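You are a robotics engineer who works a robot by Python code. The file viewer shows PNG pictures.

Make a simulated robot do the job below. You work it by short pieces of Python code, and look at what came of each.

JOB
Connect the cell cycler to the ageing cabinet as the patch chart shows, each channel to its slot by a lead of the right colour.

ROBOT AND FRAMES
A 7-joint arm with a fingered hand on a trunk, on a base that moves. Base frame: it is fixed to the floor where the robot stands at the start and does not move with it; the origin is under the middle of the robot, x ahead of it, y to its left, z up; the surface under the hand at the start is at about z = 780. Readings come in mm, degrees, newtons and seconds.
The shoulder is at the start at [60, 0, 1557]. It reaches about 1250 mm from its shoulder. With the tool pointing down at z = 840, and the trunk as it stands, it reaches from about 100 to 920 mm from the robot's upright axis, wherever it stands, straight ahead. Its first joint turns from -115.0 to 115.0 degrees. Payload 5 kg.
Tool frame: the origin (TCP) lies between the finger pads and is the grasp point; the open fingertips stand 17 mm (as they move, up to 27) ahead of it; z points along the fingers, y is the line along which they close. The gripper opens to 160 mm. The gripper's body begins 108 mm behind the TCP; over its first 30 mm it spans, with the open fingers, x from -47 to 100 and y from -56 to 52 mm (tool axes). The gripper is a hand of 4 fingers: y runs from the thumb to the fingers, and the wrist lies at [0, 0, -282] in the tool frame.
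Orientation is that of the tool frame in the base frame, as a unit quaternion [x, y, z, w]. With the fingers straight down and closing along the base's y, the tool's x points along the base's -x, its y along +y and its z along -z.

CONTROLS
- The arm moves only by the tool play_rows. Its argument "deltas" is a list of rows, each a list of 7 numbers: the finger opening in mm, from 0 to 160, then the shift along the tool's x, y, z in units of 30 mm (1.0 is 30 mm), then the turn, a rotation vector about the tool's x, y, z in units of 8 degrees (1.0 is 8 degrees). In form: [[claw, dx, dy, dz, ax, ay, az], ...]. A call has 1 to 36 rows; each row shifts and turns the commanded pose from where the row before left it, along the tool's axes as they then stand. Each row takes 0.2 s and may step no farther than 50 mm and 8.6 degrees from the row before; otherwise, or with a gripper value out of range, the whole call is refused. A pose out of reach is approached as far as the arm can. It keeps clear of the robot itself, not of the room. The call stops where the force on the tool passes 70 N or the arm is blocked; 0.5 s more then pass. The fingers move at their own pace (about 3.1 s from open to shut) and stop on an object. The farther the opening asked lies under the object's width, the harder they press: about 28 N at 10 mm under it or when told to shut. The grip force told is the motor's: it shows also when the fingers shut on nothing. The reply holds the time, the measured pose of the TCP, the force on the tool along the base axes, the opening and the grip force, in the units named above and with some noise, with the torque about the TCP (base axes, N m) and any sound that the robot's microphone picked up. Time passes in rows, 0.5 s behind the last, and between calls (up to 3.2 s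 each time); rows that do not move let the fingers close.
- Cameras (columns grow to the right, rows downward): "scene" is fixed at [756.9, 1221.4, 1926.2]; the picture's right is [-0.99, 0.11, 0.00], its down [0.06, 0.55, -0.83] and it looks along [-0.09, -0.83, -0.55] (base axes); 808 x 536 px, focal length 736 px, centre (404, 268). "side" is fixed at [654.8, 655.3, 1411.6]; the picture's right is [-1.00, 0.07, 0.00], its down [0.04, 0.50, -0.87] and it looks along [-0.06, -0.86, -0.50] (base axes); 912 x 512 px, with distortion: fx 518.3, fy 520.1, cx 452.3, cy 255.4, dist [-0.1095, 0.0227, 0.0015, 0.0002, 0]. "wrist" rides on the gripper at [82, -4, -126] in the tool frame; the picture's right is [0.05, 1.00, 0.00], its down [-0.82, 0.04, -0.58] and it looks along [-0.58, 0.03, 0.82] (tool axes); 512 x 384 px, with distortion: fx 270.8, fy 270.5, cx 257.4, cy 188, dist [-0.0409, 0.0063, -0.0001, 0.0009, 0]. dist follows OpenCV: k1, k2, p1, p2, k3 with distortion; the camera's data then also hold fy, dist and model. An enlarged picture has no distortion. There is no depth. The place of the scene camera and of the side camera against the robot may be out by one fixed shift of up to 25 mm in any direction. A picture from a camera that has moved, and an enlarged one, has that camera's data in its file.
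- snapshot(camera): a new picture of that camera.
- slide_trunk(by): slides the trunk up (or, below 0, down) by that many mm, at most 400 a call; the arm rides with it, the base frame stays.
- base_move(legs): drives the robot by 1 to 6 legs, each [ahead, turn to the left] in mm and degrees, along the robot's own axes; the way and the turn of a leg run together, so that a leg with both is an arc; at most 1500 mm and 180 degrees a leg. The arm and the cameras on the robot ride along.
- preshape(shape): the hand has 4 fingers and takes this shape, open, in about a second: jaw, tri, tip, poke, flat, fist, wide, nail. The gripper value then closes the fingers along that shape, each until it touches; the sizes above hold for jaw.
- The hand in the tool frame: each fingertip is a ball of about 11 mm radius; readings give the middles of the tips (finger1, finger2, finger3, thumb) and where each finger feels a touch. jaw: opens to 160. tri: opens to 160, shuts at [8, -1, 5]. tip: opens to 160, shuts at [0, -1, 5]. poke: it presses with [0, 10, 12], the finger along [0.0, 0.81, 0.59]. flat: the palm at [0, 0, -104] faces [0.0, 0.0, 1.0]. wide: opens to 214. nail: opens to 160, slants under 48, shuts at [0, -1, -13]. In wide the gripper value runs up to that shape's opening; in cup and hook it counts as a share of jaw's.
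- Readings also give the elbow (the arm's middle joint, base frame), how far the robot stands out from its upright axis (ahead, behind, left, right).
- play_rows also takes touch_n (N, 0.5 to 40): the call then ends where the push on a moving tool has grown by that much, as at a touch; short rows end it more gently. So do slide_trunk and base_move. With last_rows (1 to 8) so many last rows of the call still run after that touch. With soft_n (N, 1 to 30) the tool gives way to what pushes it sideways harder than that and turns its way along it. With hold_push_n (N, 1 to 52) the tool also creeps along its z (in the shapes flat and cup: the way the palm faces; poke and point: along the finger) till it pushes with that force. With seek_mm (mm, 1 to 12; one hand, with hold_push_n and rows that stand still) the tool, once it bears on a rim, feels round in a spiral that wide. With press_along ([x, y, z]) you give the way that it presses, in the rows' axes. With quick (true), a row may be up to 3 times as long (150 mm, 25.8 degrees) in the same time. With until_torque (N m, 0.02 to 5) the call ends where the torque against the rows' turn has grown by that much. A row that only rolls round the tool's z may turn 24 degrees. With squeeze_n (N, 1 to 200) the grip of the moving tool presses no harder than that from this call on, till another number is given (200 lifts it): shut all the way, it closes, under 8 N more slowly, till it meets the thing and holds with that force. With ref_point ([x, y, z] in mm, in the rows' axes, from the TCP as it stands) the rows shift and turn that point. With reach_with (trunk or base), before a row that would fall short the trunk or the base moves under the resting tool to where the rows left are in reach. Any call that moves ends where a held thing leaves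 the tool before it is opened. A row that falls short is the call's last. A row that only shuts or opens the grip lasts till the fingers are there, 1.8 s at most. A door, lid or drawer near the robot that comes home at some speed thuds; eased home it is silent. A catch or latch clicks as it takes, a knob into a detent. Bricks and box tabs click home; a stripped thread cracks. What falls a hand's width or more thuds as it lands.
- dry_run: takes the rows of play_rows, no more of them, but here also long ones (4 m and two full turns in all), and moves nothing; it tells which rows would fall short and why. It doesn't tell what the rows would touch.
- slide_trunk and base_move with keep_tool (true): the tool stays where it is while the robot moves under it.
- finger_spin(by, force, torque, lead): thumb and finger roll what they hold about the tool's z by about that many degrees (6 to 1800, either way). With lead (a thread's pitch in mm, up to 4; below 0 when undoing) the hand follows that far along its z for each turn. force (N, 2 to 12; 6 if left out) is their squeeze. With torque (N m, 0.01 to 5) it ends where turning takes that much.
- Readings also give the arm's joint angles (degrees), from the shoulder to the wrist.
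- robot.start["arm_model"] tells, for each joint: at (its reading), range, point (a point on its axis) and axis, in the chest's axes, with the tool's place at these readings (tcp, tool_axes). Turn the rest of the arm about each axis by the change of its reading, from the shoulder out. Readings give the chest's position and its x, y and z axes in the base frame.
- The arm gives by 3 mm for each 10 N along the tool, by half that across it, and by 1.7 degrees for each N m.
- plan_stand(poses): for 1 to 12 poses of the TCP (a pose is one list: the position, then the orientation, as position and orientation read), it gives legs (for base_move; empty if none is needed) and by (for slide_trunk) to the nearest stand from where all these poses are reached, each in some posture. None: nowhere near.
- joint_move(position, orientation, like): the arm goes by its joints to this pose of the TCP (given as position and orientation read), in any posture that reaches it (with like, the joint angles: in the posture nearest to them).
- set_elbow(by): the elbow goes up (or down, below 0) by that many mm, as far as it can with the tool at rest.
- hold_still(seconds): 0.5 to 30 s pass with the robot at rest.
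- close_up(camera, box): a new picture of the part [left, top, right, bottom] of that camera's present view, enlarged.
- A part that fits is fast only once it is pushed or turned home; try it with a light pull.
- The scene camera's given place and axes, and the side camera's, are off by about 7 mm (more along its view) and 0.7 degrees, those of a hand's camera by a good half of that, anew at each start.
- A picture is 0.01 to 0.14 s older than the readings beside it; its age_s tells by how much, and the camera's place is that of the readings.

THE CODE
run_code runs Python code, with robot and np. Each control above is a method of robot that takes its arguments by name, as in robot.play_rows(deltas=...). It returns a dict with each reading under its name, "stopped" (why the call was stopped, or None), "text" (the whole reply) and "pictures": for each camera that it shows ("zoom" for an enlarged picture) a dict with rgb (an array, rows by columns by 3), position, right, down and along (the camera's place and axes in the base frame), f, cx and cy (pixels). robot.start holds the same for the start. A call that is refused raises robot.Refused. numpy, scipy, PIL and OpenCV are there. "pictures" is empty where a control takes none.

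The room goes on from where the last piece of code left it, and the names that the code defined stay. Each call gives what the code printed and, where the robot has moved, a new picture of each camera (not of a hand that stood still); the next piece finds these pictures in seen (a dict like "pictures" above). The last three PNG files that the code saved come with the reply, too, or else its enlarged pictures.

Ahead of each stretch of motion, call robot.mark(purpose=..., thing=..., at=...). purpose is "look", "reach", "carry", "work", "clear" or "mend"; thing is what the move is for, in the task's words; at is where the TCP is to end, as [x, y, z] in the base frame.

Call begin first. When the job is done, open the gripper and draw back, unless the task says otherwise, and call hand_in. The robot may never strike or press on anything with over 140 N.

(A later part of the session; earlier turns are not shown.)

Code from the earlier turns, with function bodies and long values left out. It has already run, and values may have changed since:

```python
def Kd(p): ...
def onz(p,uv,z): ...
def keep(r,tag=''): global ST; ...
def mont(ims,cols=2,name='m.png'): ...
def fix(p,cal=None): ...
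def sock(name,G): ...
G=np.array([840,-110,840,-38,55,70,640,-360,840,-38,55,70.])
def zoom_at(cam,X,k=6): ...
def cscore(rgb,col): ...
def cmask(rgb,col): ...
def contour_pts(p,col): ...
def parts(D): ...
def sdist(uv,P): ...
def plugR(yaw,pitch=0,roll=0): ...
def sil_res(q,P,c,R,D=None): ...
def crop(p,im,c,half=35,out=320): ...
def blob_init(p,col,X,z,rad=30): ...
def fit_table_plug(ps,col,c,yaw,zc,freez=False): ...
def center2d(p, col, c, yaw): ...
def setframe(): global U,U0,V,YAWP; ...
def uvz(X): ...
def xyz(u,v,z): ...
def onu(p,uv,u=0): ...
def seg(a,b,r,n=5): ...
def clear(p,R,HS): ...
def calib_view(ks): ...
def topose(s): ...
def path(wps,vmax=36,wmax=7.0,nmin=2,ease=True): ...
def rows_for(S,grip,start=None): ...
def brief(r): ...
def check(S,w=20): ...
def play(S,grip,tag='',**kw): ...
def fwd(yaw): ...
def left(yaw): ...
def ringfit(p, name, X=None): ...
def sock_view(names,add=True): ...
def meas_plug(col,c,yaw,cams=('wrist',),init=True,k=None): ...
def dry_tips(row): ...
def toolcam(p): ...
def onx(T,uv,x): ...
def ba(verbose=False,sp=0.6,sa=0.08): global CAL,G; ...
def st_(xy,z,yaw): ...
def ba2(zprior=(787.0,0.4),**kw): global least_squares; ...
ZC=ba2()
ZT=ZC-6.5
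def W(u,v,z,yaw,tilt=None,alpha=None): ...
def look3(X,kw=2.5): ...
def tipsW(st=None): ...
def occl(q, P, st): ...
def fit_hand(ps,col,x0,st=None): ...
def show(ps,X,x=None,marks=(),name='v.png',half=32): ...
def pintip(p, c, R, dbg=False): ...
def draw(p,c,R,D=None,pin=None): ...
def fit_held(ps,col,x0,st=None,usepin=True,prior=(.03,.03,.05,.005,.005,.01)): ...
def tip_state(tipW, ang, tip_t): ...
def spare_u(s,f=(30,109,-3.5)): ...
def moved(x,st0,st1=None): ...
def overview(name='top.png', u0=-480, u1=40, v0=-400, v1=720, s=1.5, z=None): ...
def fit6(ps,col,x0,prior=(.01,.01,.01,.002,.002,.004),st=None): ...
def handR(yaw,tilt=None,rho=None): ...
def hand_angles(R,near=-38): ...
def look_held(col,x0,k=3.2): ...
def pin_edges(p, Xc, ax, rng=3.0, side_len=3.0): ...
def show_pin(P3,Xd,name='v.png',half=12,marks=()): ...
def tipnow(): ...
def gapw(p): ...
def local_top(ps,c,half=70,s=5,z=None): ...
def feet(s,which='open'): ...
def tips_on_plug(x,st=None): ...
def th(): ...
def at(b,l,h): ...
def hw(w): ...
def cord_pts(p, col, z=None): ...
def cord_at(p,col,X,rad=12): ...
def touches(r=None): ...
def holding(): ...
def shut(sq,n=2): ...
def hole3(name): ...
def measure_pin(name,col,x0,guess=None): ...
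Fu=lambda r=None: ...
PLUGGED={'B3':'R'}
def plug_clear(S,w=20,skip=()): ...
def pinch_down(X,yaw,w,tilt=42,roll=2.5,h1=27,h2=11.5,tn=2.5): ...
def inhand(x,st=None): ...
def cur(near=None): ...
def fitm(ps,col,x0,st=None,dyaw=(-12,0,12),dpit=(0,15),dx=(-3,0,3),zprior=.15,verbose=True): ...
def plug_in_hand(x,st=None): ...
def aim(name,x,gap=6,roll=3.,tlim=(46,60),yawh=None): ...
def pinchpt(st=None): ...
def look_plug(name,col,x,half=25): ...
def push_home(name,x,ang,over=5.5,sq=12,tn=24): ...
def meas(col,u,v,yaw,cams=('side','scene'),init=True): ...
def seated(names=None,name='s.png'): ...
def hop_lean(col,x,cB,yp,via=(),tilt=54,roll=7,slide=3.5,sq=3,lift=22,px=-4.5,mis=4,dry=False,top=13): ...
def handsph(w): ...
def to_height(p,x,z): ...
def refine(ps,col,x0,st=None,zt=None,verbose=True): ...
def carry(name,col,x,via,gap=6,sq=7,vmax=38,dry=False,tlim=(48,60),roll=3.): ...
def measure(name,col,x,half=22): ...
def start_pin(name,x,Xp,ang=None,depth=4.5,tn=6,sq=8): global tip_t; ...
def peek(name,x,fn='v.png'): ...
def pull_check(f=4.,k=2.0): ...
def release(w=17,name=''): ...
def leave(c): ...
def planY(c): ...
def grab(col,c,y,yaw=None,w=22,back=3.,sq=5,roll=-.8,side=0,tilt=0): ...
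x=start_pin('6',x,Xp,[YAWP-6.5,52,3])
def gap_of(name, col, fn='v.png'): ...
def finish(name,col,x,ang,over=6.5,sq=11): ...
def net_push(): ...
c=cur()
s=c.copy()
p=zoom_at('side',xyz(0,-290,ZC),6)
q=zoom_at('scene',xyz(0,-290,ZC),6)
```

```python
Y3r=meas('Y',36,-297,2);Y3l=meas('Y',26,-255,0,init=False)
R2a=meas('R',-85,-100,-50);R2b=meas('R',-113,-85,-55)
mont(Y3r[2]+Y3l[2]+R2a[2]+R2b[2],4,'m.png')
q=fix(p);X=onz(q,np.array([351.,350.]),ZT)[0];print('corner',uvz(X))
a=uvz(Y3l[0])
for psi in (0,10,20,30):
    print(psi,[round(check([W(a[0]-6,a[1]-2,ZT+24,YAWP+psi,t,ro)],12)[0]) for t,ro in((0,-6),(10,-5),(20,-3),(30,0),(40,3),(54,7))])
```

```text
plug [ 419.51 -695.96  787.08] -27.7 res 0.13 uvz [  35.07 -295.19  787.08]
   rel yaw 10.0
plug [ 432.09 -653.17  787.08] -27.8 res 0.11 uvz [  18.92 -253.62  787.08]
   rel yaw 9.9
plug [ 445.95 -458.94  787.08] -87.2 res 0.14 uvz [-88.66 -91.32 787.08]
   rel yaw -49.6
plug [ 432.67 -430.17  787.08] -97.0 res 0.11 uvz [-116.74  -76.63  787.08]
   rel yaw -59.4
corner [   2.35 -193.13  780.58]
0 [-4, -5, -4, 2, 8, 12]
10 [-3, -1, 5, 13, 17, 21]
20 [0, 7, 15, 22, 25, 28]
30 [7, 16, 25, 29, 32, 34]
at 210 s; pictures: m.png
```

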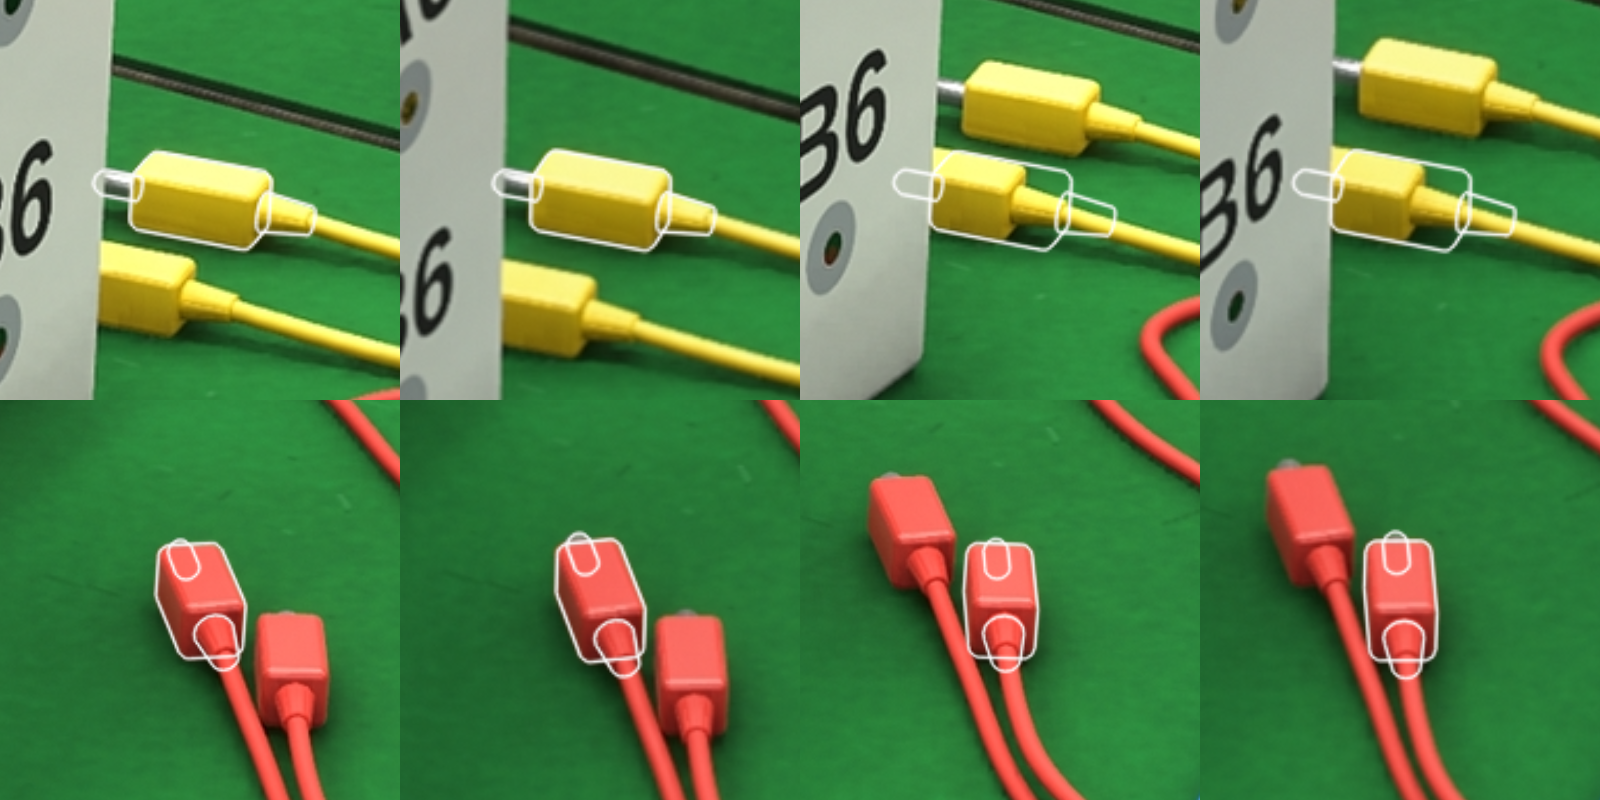

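```python
def travel(name,via,tgt,yaw,w=22,h=36,tilt=0,roll=-.8,back=5,vmax=46,thing='next lead plug'):
    X=tgt-fwd(yaw)*back;sE=np.r_[X[:2],ZT+h,yaw,tilt,roll]
    plan=lambda c: path([c,leave(c),*via,sE],vmax=vmax,wmax=7.8)
    S=plan(cur());ck=check(S,w+1);print(len(S),ck,'plugged',np.min(plug_clear(S[1:],21)))
    t=robot.dry_run(deltas=rows_for(S,w))['text'];assert 'every row' in t,t
    assert ck[:2].min()>1
    release(19,name);S=plan(cur());robot.mark(purpose='reach',thing=thing,at=topose(S[-1])[0].tolist())
    return play(S,np.r_[19,19,np.full(len(S)-2,w)],'reach')
r=travel('6',[W(-105,340,885,YAWP-4,47,5),W(-135,-60,885,YAWP,32,4),W(-75,-275,860,YAWP+6,14,1)],Y3r[0],YAWP+8,w=19,thing='yellow lead plug right of the cabinet')
Y3r=meas('Y',*uvz(Y3r[0])[:2],10,('wrist',),init=False);Y3l=meas('Y',29,-251,10,('wrist',),init=False);mont(Y3r[2]+Y3l[2],2,'m.png');seated(['6'])
```

```text
22 [ 7.53 83.37 23.01] plugged 23.0
t 212.1 stopped: None | pinch [816.93 -89.93 823.75 -43.77  54.06   3.  ] uvz [-20.06 427.43 823.75] | F [-0.2, -0.6, -0.9] T [0.0, 0.02, -0.03] | w 21.6 0.1 | q [22.6, 85.9, 36.3, 96.1, 41.1, -75.6, 53.8]
    fingertips: [[30.3, 124.7, -13.9], [-0.4, 19.9, 5.4], [-30.4, 123.9, -14.5], [-0.1, -23.2, 4.4]]
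    joints allow a turn about the tool's z of: [100.0, -360.0]
t 217.0 stopped: None | pinch [ 415.02 -693.31  817.1   -29.44   -0.26   -1.  ] uvz [  29.9  -295.83  817.1 ] | F [-0.1, -0.5, 0.2] T [-0.03, 0.04, 0.01] | w 21.6 0.1 | q [62.9, 73.6, -0.5, 72.7, 2.0, 34.5, 54.8]
    fingertips: [[29.3, 124.5, -15.0], [-0.4, 19.9, 5.4], [-30.2, 123.3, -15.2], [-0.1, -23.2, 4.4]]
    joints allow a turn about the tool's z of: [150.0, -260.0]
plug [ 420.06 -694.13  787.08] -28.8 res 0.01 uvz [  34.39 -293.4   787.08]
   rel yaw 8.9
plug [ 441.28 -655.58  787.08] -28.7 res 0.02 uvz [  27.66 -249.92  787.08]
   rel yaw 8.9
fit6 [-13.58 427.75 821.91] above flat 34.8 yaw,pitch,roll [1.95 3.36 1.16] [374, 309] 0.083
    6 centre - hole [-13.5  -0.3  -0.6]
at 217 s; pictures: scene, wrist, side, m.png, s.png
```

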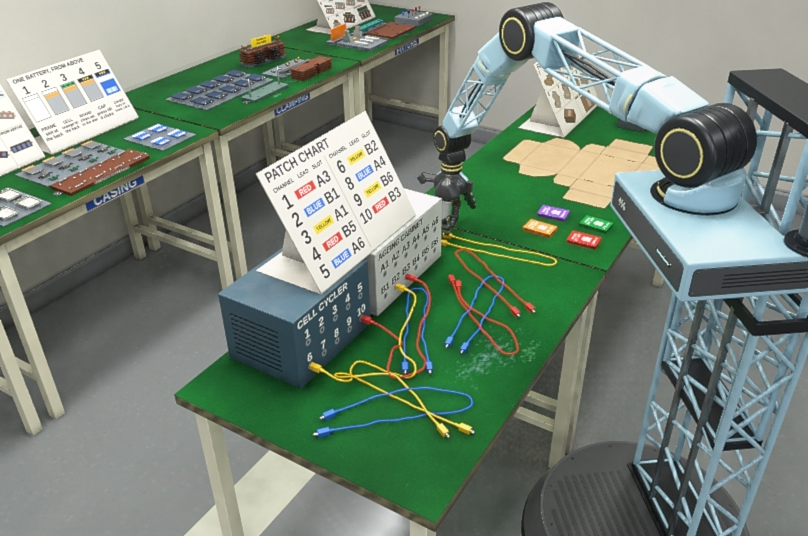

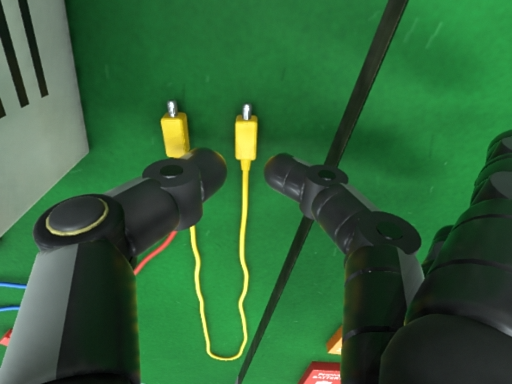

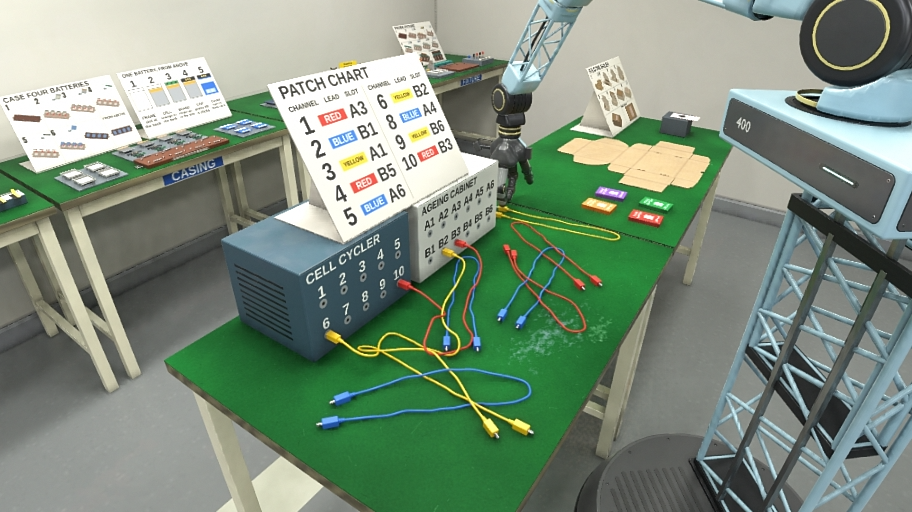

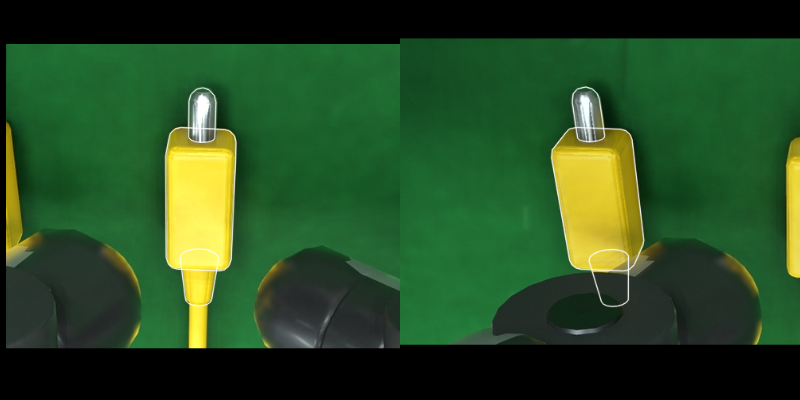

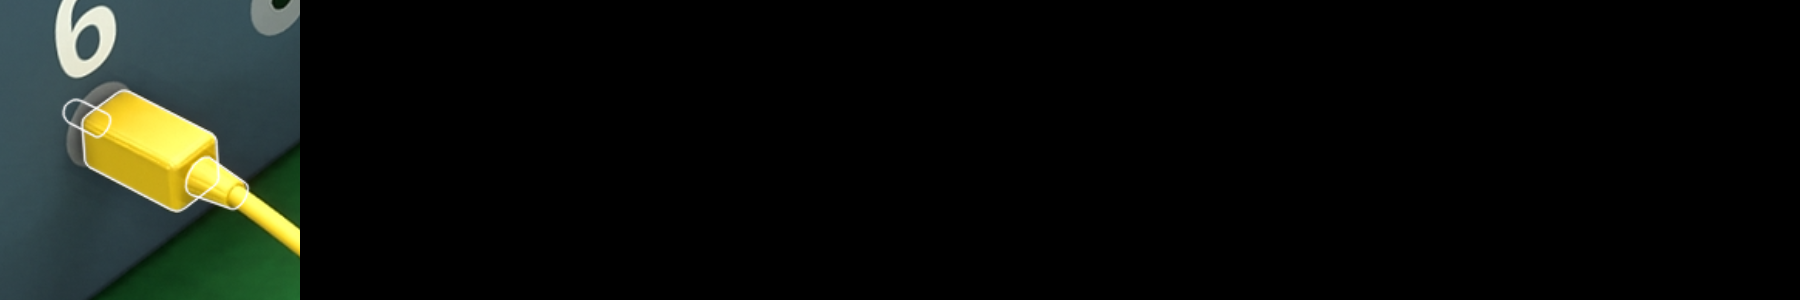

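```python
xA=grab('Y',Y3r[0],Y3r[1],w=19,back=5.5,side=-.5)
via=[W(-50,-285,ZT+34,YAWP+2,0,0),W(-125,-200,ZT+38,YAWP-26,0,0),W(-108,-120,ZT+36,YAWP-44,0,0)]
S,SL=hop_lean('Y',xA,R2a[0],YAWP-44,via,px=-6.5,mis=2,dry=True)
print([check([s],12)[0].round() for s in S],[check([s],12)[0].round() for s in SL])
```

```text
t 218.9 stopped: stopped in row 7: the force on the tool changed by as much as was asked; the commanded pose now lies on the row's line, as far along as the tool got | pinch [ 414.76 -691.96  793.7   -28.96    0.41   -0.7 ] uvz [  28.87 -294.92  793.7 ] | F [-0.1, -0.2, 0.7] T [0.02, 0.0, 0.0] | w 16.9 7.3 | q [62.9, 75.6, -0.4, 72.0, 2.2, 32.4, 54.2]
    fingertips: [[29.8, 118.7, -10.3], [0.3, 14.2, 3.8], [-29.7, 119.4, -10.5], [0.3, -18.9, 2.8]]
    touch: [-, [0.4, 5.0, 4.1], -, [0.0, -9.0, 5.0]]
    joints allow a turn about the tool's z of: [150.0, -260.0]
   tip heights [27.39 14.35 27.15 15.75]
t 219.9 stopped: None | pinch [ 414.76 -692.06  793.8   -28.96    0.41   -0.7 ] uvz [  28.93 -295.    793.8 ] | F [0.0, 0.3, 3.8] T [0.1, -0.03, 0.02] | w 14.9 5.2 | q [63.0, 75.7, -0.3, 71.9, 2.2, 32.6, 54.1]
    mean force: [0.26, 1.39, 3.39]
    fingertips: [[30.2, 102.1, 0.7], [0.6, 14.0, 6.1], [-30.3, 100.0, 1.8], [0.3, -18.9, 2.8]]
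    touch: [-, [-0.3, 5.0, 5.0], -, [-3.2, -14.5, 11.8]]
    joints allow a turn about the tool's z of: [150.0, -260.0]
   tip heights [16.69 12.15 15.18 15.85]
holding True
refined [  32.72 -292.18  787.08] above flat 0.0 yaw,pitch,roll [ 8.4  2.8 -1.7] pin score 1.0
finger, thumb in plug frame [ -3.21 -16.39   5.34] [-3.51 16.35 10.02] mid [-3.36 -0.02  7.68]
mismatch -0.3
rows 13 7 clear [ 4.14 38.3  11.46] [20.27 51.03  2.5 ] plugged 35.0
every row is in reach
fingertips at the last pose, as now bent (base frame): [[346.0, -480.0, 841.0], [428.0, -457.0, 803.0], [339.0, -446.0, 792.0], [461.0, -452.0, 800.0]]
[np.float64(25.0), np.float64(22.0), np.float64(36.0), np.float64(39.0), np.float64(36.0), np.float64(42.0), np.float64(43.0), np.float64(47.0), np.float64(44.0), np.float64(34.0), np.float64(19.0), np.float64(4.0), np.float64(7.0)] [np.float64(20.0), np.float64(34.0), np.float64(48.0), np.float64(55.0), np.float64(60.0), np.float64(64.0), np.float64(67.0)]
at 220 s; pictures: scene, wrist, side, v.png
```

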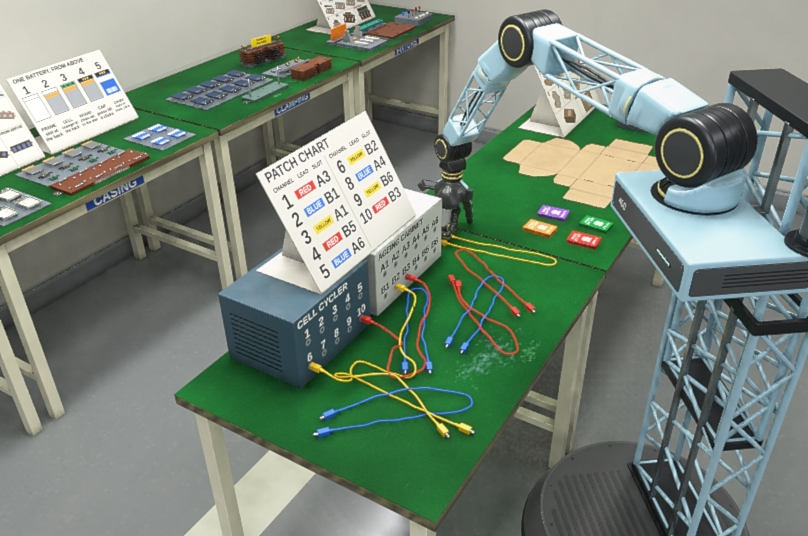

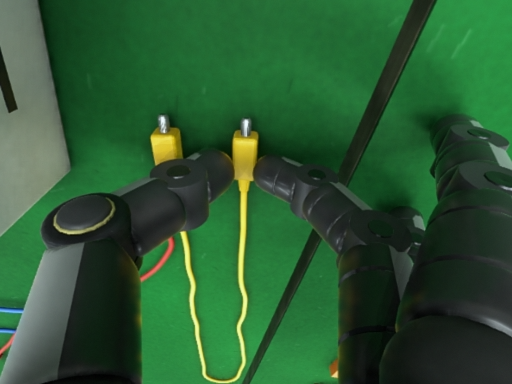

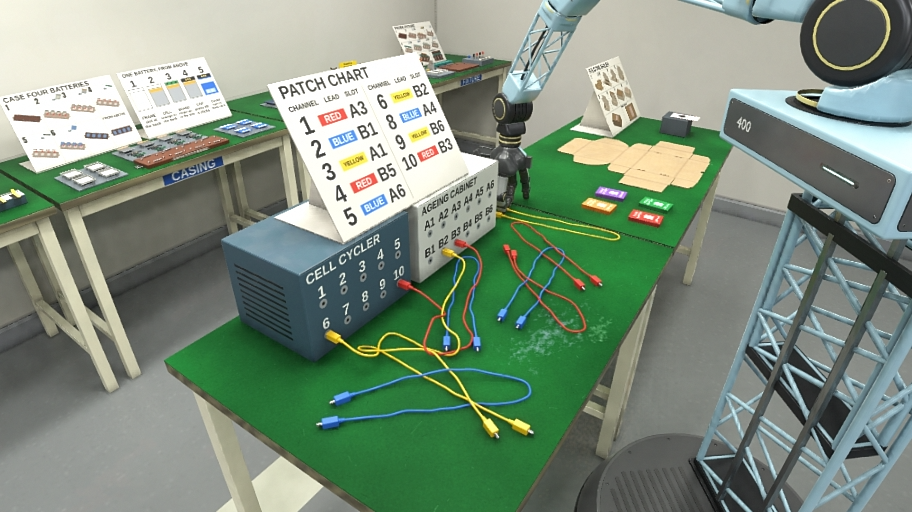

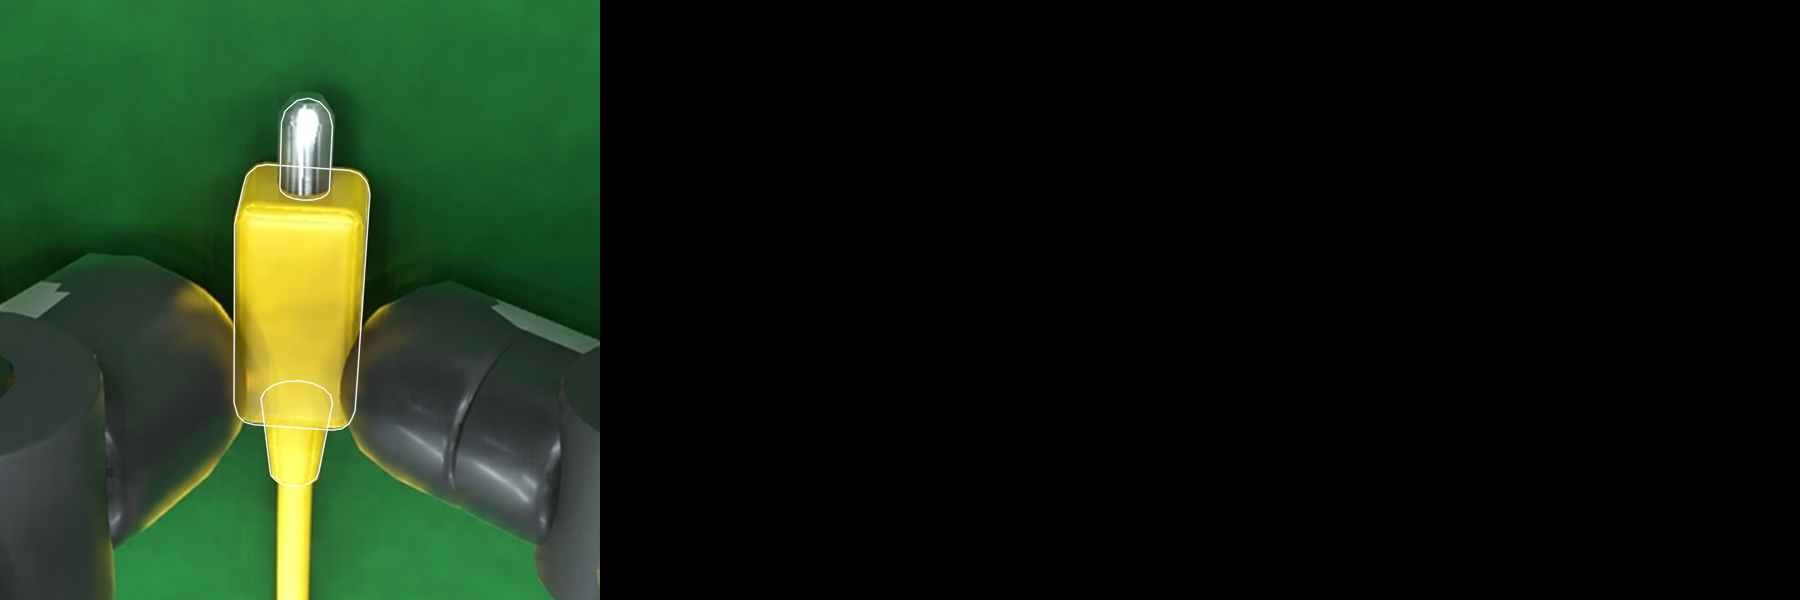

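```python
xA=to_height(zoom_at('wrist',xA[:3],3),xA,ZC+.8);tips_on_plug(xA)
x=hop_lean('Y',xA,R2a[0]-U*1,YAWP-46,via,px=-6.5,mis=2,roll=8,slide=3.5)
```

```text
finger, thumb in plug frame [ -3.68 -16.35   4.56] [-3.98 16.39  9.24] mid [-3.83  0.02  6.9 ]
rows 13 7 clear [ 7.61 39.46 11.35] [23.   53.82  4.31] plugged 32.0
t 223.0 stopped: None | pinch [ 442.6  -456.89  805.6   -83.03   -0.16   -0.01] uvz [-92.57 -91.73 805.6 ] | F [-0.9, -0.7, 2.2] T [0.03, 0.0, 0.02] | w 14.9 5.2 | q [43.8, 65.1, -7.5, 104.7, 33.6, 12.6, 93.2]
    fingertips: [[29.6, 101.3, 2.4], [0.6, 14.0, 6.1], [-30.3, 100.0, 1.8], [0.2, -18.1, 2.8]]
    touch: [-, [0.4, 6.7, 5.2], -, [0.4, -8.5, 3.8]]
    joints allow a turn about the tool's z of: [110.0, -360.0]
t 224.9 stopped: None | pinch [ 440.9  -454.41  802.46  -85.65   53.77    7.93] uvz [-95.43 -90.81 802.46] | F [0.7, 2.2, 2.5] T [0.01, -0.02, 0.0] | w 11.6 3.2 | q [12.2, 80.0, -16.3, 114.1, 58.2, -44.5, 104.8]
    fingertips: [[30.6, 110.4, -2.8], [0.6, 14.0, 6.1], [-30.2, 110.1, -2.6], [0.3, -17.6, 4.0]]
    touch: [-, [-0.4, 5.9, 3.5], -, [-3.5, -11.6, 7.7]]
    joints allow a turn about the tool's z of: [130.0, -250.0]
   tip heights [66.25 23.76 17.51 20.39]
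holding True
refined [-87.75 -94.64 800.28] above flat 13.2 yaw,pitch,roll [-36.9   4.3  -4.7] pin score 0.89
finger, thumb in plug frame [ -9.73 -15.71   3.52] [-5.76 15.69  2.42] mid [-7.74 -0.01  2.97]
mismatch 11.1
at 225 s; pictures: scene, wrist, side, v.png
```

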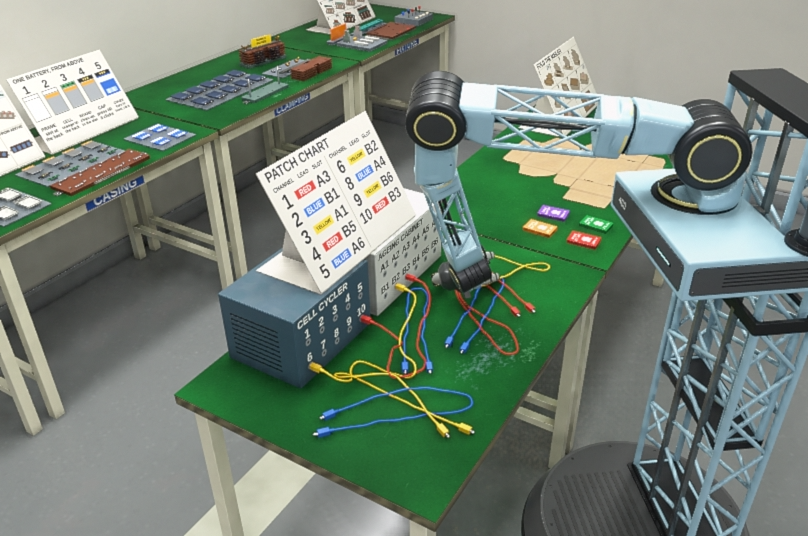

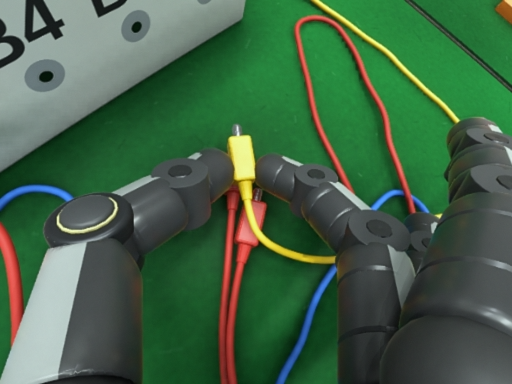

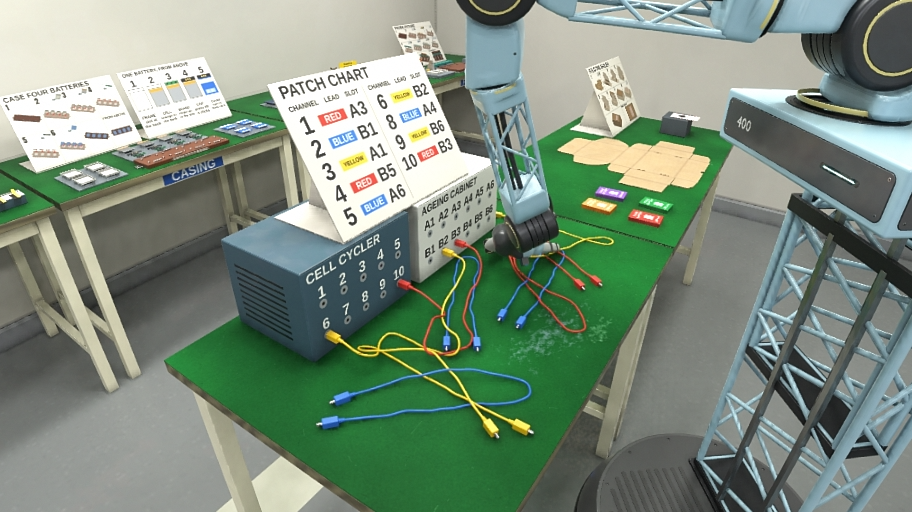

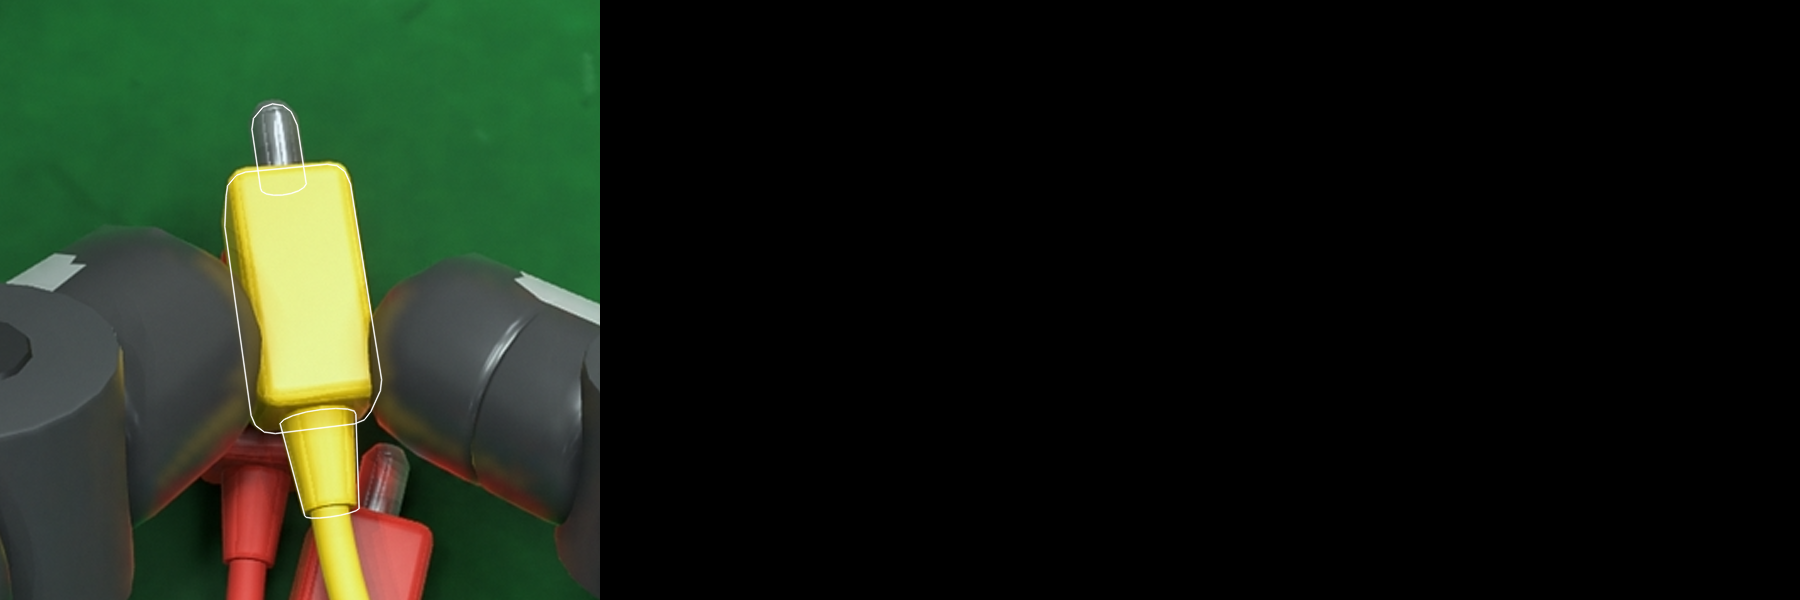

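```python
x,Xp=carry('B6','Y',x,[W(-85,-128,838,YAWP-24,52,6)],gap=6.5)
```

```text
aim: tilt 48.5 hand yaw -8.0 plug yaw 2.4 pitch 0.0 pinch [ -37.2 -155.   825. ]
9 [20.82 86.74 19.1 ] plugged 37.0
t 227.3 stopped: None | pinch [ 448.08 -541.62  824.45  -45.84   48.41    3.06] uvz [ -36.51 -155.5   824.45] | F [0.7, 0.4, -0.6] T [-0.01, 0.04, 0.0] | w 9.3 6.7 | q [29.0, 78.7, -26.9, 117.8, -8.6, -62.6, 118.5]
    fingertips: [[30.3, 95.5, 5.3], [0.1, 12.6, 5.3], [-29.6, 95.6, 4.0], [-0.6, -17.6, 4.0]]
    touch: [-, [-0.6, 6.3, 4.5], -, [-0.1, -7.8, 5.2]]
    joints allow a turn about the tool's z of: [150.0, -110.0]
holding True F uvz [ 0.31  0.74 -0.6 ]
pin centre - hole [-8.96 -2.71  1.28] yaw,pitch [-0.2  3.3] dt -0.6 each [-0.8 -0.6] [14. 38.] [32, 41] view off [-0.1  0.9 -0.1]
finger, thumb in plug frame [ -9.   -13.43   3.49] [-6.29 16.6   1.36] mid [-7.64  1.58  2.43]
at 227 s; pictures: scene, wrist, side, v.png
```

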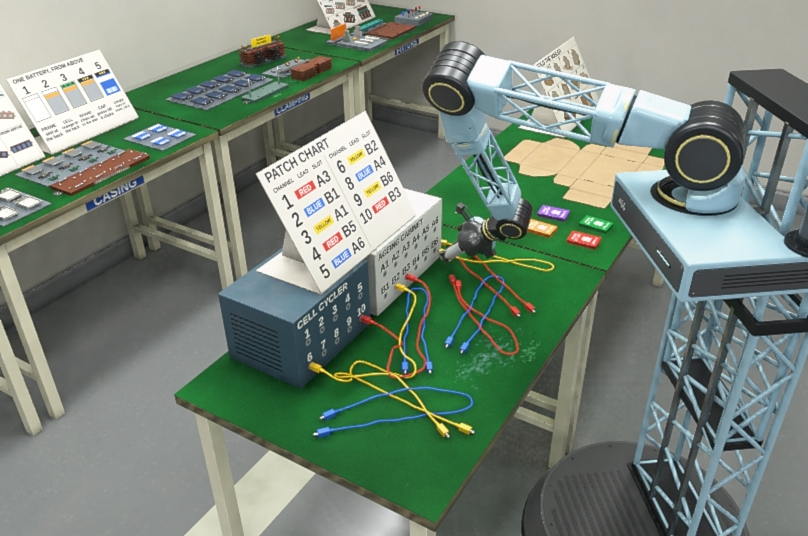

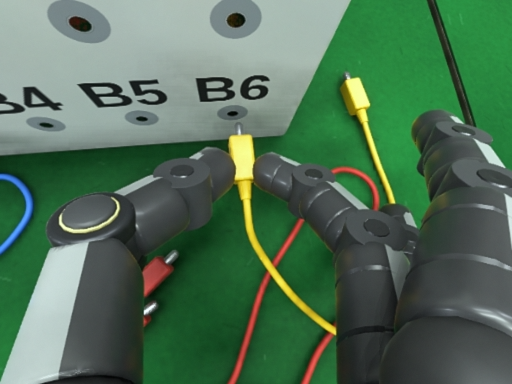

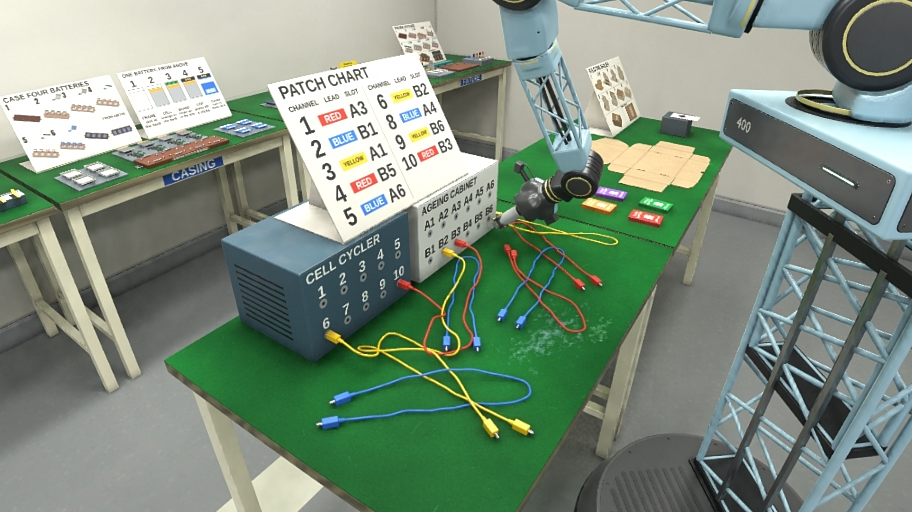

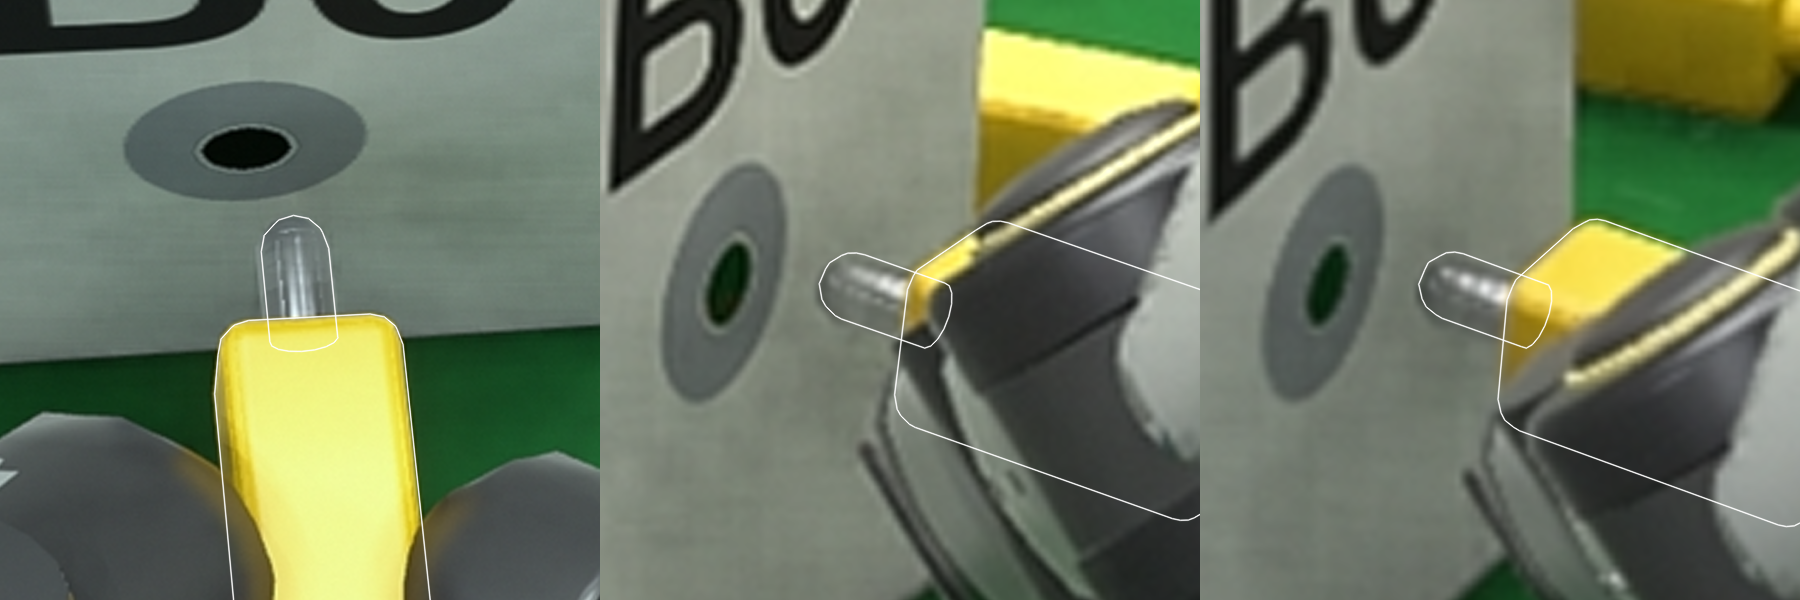

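```python
def finish(name,col,x,ang,over=8.5,sq=11):
    r=push_home(name,x,ang,over=over,sq=sq);snap='snap' in r['text'];F=Fu();print('net',round(net_push(),1))
    if not snap or net_push()<11.5:
        c=cur();s=c.copy();s[:3]+=U*np.clip((14.5-net_push())/1.5,1,5)+V*np.clip(F[1]*.6,-2,2)+np.array([0,0,np.clip(F[2]*.9,-2.5,2.5)])
        r=play(np.array([c+(s-c)*.6,s]),0,'push',squeeze_n=sq);print('F uvz',Fu(),'net',round(net_push(),1));snap=snap or 'snap' in r['text']
    gap_of(name,col,'m.png')
    if snap:
        f=pull_check(4.,1.55);gap_of(name,col)
        if f>1.5: PLUGGED[name]=col
    return snap
def insert(name,col,x,Xp,ang1=None,ang2=None):
    x=start_pin(name,x,Xp,ang1);e=uvz(tipnow())-uvz(sock(name,G))
    if ST['stopped'] or e[0]<2 or Fu()[0]<-6.5 or not holding(): print('pin not in as expected');peek(name,x);return x,False
    return x,finish(name,col,x,cur()[3:] if ang2 is None else ang2)
x,ok=insert('B6','Y',x,Xp,[YAWP-7.5,47.5,3],[YAWP-6,47.5,3])
```

```text
t 228.0 stopped: None | pinch [ 454.08 -542.34  822.79  -44.88   47.45    3.18] uvz [ -31.32 -152.41  822.79] | F [-0.2, -0.6, -0.3] T [-0.02, 0.05, 0.0] | w 9.3 6.9 | q [29.0, 78.3, -27.0, 117.1, -9.9, -61.2, 118.5]
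    fingertips: [[30.3, 95.5, 5.3], [0.1, 12.6, 5.3], [-29.6, 95.6, 4.0], [-0.6, -17.6, 4.0]]
    touch: [-, [0.1, 6.5, 4.4], -, [0.3, -7.8, 5.2]]
    joints allow a turn about the tool's z of: [150.0, -110.0]
tip-hole [-1.2   0.85 -0.74]
t 229.2 stopped: None | pinch [ 456.97 -544.34  823.88  -44.9    47.35    3.22] uvz [ -27.81 -152.23  823.88] | F [-1.4, 0.4, 0.1] T [-0.02, 0.04, 0.02] | w 9.4 8.1 | q [29.1, 78.1, -27.0, 116.7, -10.2, -60.5, 118.5]
    fingertips: [[30.3, 95.5, 5.3], [0.1, 12.6, 5.3], [-29.6, 95.6, 4.0], [-0.6, -17.6, 4.0]]
    touch: [-, [-0.3, 6.3, 3.5], -, [0.5, -8.6, 5.3]]
    joints allow a turn about the tool's z of: [150.0, -110.0]
F uvz [-1.35 -0.54  0.1 ] tip-hole (rigid) [2.31 1.02 0.3 ] spare u -8.3
side [0.   0.32 0.54] go 14.8
t 230.5 stopped: None | pinch [ 464.41 -550.8   823.69  -44.17   47.41    3.1 ] uvz [ -17.97 -152.81  823.69] | F [-10.0, 10.8, -1.3] T [0.08, -0.01, 0.06] | w 10.6 11.3 | q [29.6, 77.9, -27.0, 115.5, -11.6, -59.7, 118.7]
    fingertips: [[30.3, 95.5, 5.3], [-0.5, 13.4, 4.0], [-29.6, 95.6, 4.0], [-0.2, -16.5, 3.4]]
    touch: [-, [0.2, 6.7, 3.9], -, [0.9, -7.1, 5.2]]
    joints allow a turn about the tool's z of: [150.0, -110.0]
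    heard: snap
F uvz [-14.51   2.45  -1.3 ]
net 14.5
t 231.1 stopped: None | pinch [ 462.95 -548.3   823.41  -43.92   47.83    2.91] uvz [ -20.65 -151.72  823.41] | F [4.6, -5.2, -1.2] T [0.02, -0.02, -0.01] | w 9.8 11.2 | q [29.6, 78.0, -26.9, 116.0, -11.2, -60.7, 118.2]
    fingertips: [[30.3, 95.5, 5.3], [-0.2, 12.8, 5.7], [-29.6, 95.6, 4.0], [-0.2, -16.5, 3.4]]
    touch: [-, [-0.3, 6.3, 4.2], -, [0.5, -7.2, 5.2]]
    joints allow a turn about the tool's z of: [150.0, -110.0]
pull 11.9 F uvz [ 6.82 -1.31 -1.2 ] hand moved [-2.7  1.1 -0.3] k 1.79
at 231 s; pictures: scene, wrist, side, m.png, v.png
```

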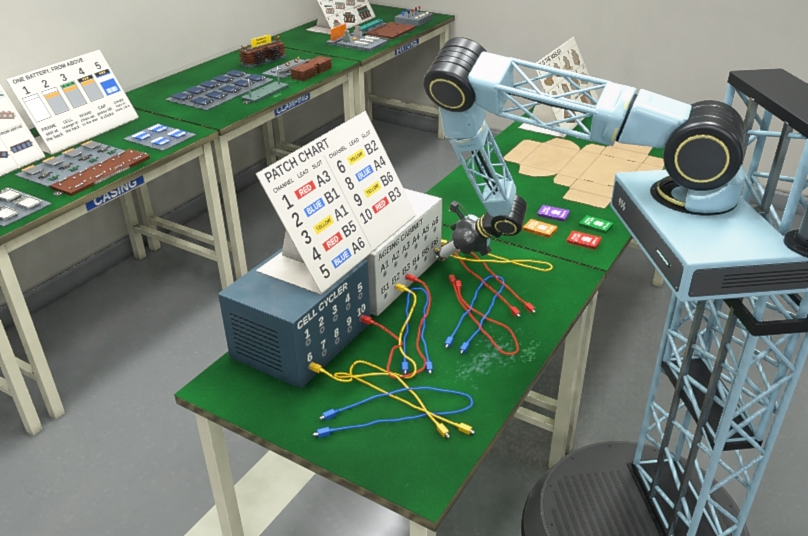

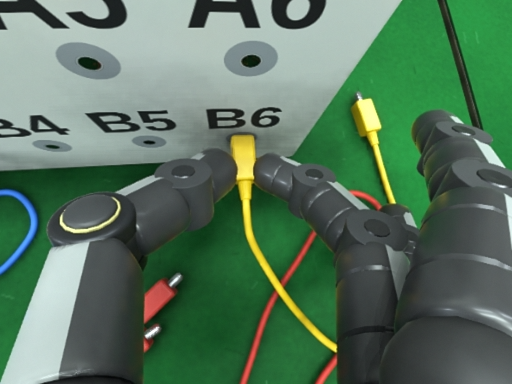

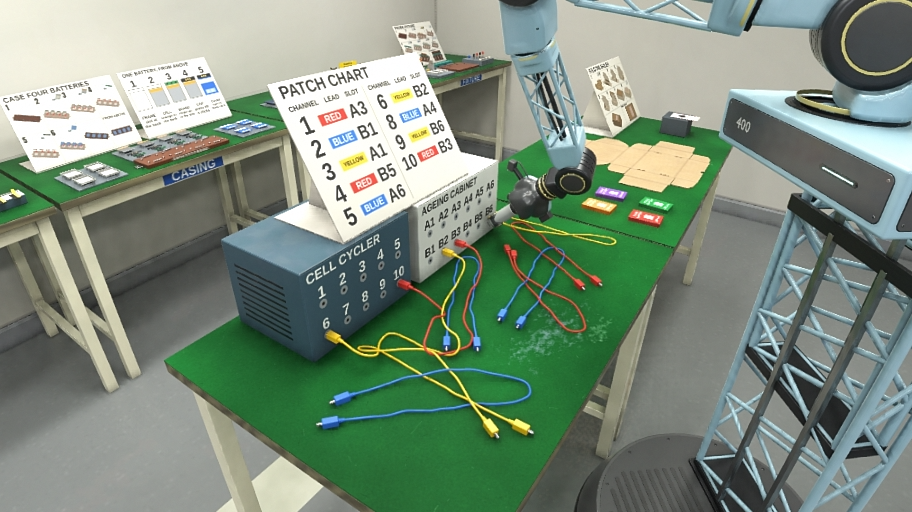

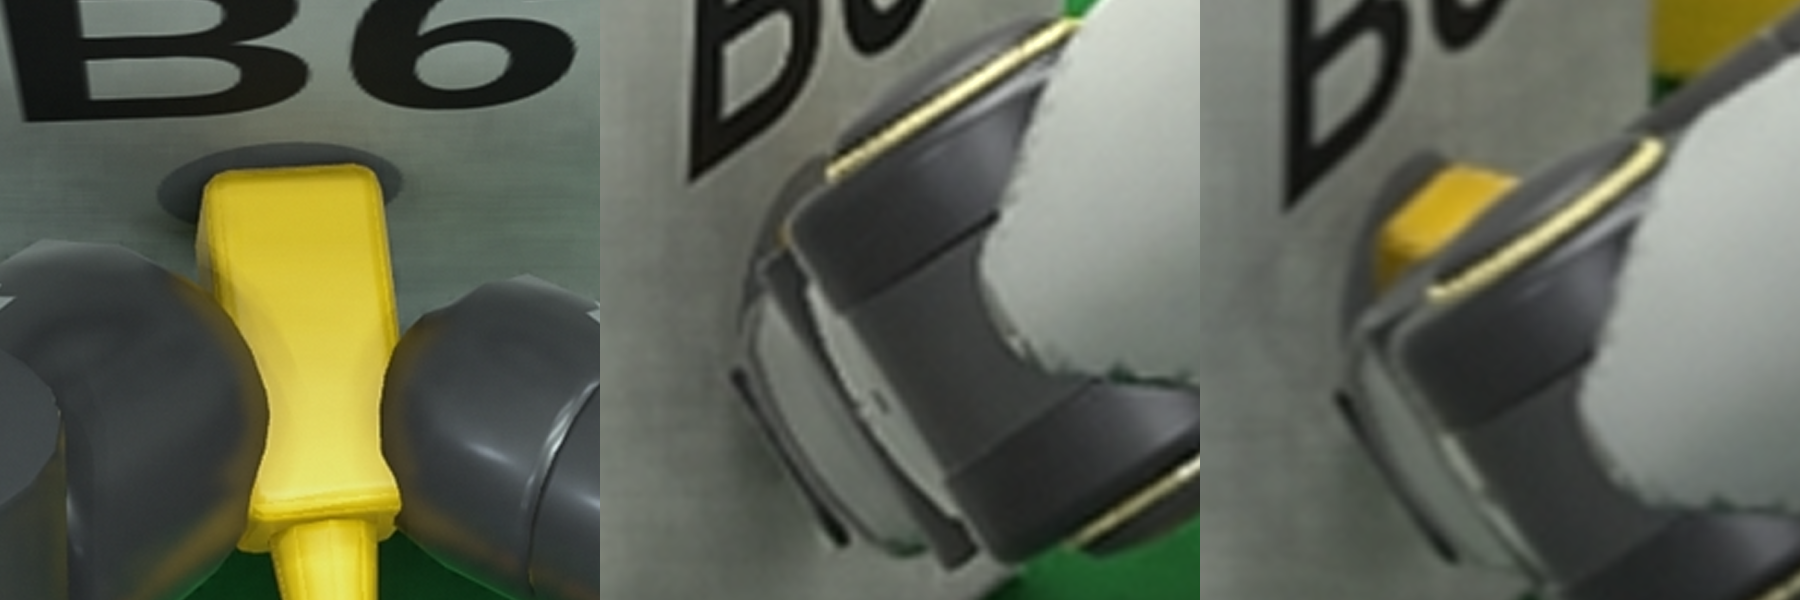

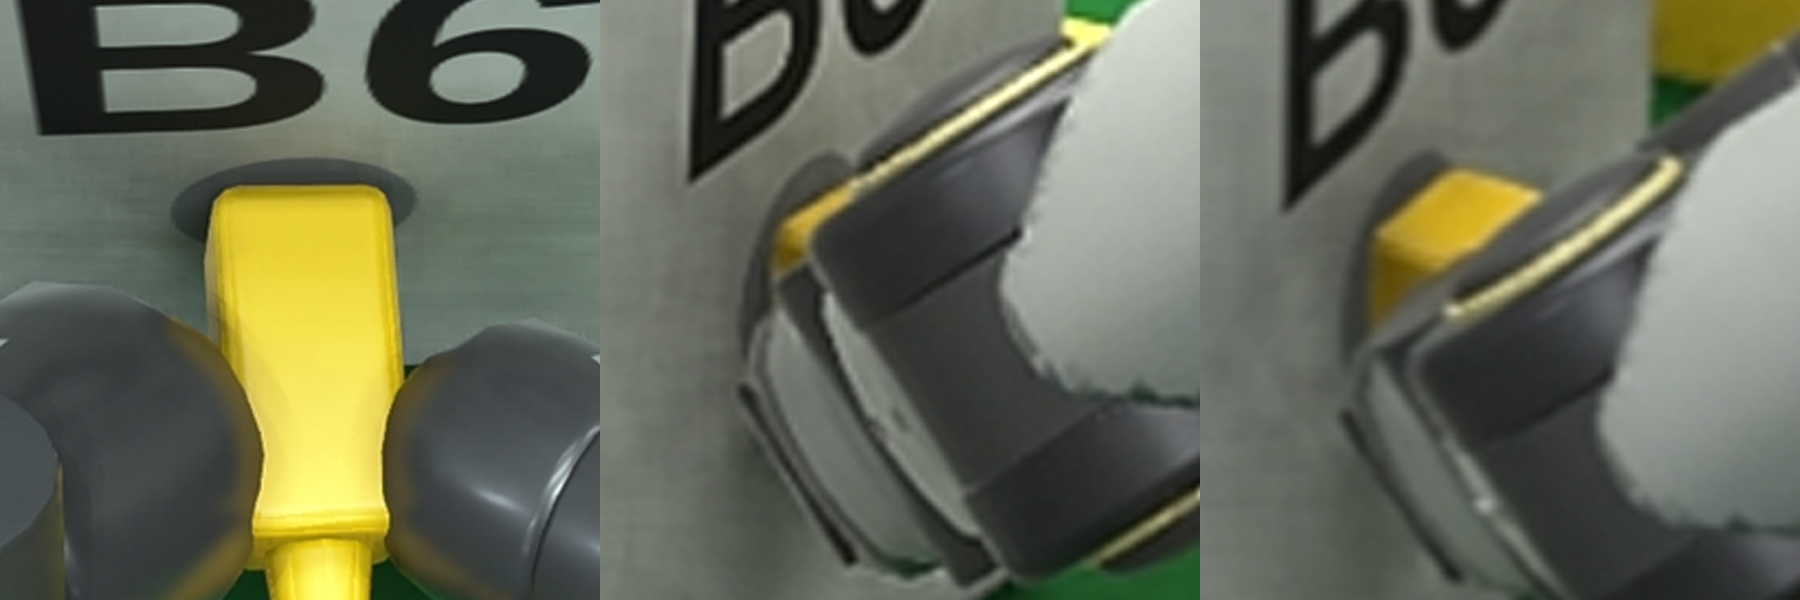

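```python
def handsph(w):
    h=w/2+11
    sy,sz=(124,-14) if (ST['grasp_force']<2 or w>20.5) else (ST['fingertips'][0][1],ST['fingertips'][0][2])
    if ST['grasp_force']>=2 and w<=20.5: h=16
    S=seg((30,30,-115),(30,sy,sz),11.5,8)+seg((-30,30,-115),(-30,sy,sz),11.5,8)
    k=h-16
    S+=seg((0,30,-115),(0,53+.6*k,-56),15)+seg((0,53+.6*k,-56),(0,38+.85*k,-17),13,4)+seg((0,38+.85*k,-17),(0,h,6),11.5,3)
    S+=seg((0,-35,-130),(0,-59-.7*k,-56),16)+seg((0,-59-.7*k,-56),(0,-32-.9*k,-21),15,4)+seg((0,-32-.9*k,-21),(0,-h-1,5),13,3)
    S+=[np.array([x,y,-135,35]) for x in(-25,20) for y in(-22,22)]+[np.array([92,0,-137,18])]+seg((0,0,-170),(0,0,-282),48)
    return np.array(S)
Y3l=meas('Y',27.7,-250,9,('wrist',),init=False);a=uvz(Y3l[0]-fwd(Y3l[1])*2);yy=Y3l[1]
def planE(c):
    A=path([c,leave(c),W(-28,-228,848,yy-4,47,5),W(a[0]-6,a[1]-1,ZT+38,yy,45,4),W(a[0],a[1]-1.5,ZT+18,yy,45,4)],vmax=34)
    B=path([A[-1],W(a[0]+3,a[1]-33,ZT+18,yy,45,4)],vmax=12)
    C=path([B[-1],W(a[0]+1,a[1]-28,ZT+26,yy-2,20,2),W(a[0]-1,a[1]-28,ZT+31,yy-4,0,-.8)],vmax=30,wmax=8)
    return A,B,C
A,B,C=planE(cur());print([ (len(S),check(S,24).round(1),np.min(plug_clear(S[1:],24))) for S in (A,B,C)])
t=robot.dry_run(deltas=rows_for(np.r_[A,B,C],24))['text'];print(t[:100])
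```

```text
plug [ 439.93 -656.41  787.08] -28.8 res 0.06 uvz [  27.11 -251.4   787.08]
   rel yaw 8.8
[(8, array([ 4.4, 76.4,  3.5]), np.float64(12.0)), (5, array([  7.4, 140.1,   3.5]), np.float64(32.0)), (8, array([  8.1, 127.7,   4.6]), np.float64(50.0))]
every row is in reach
fingertips at the last pose, as now bent (base frame): [[391.0, -772.0, 811.0]
at 231 s; pictures: scene, wrist, side, 829_zoom.png
```

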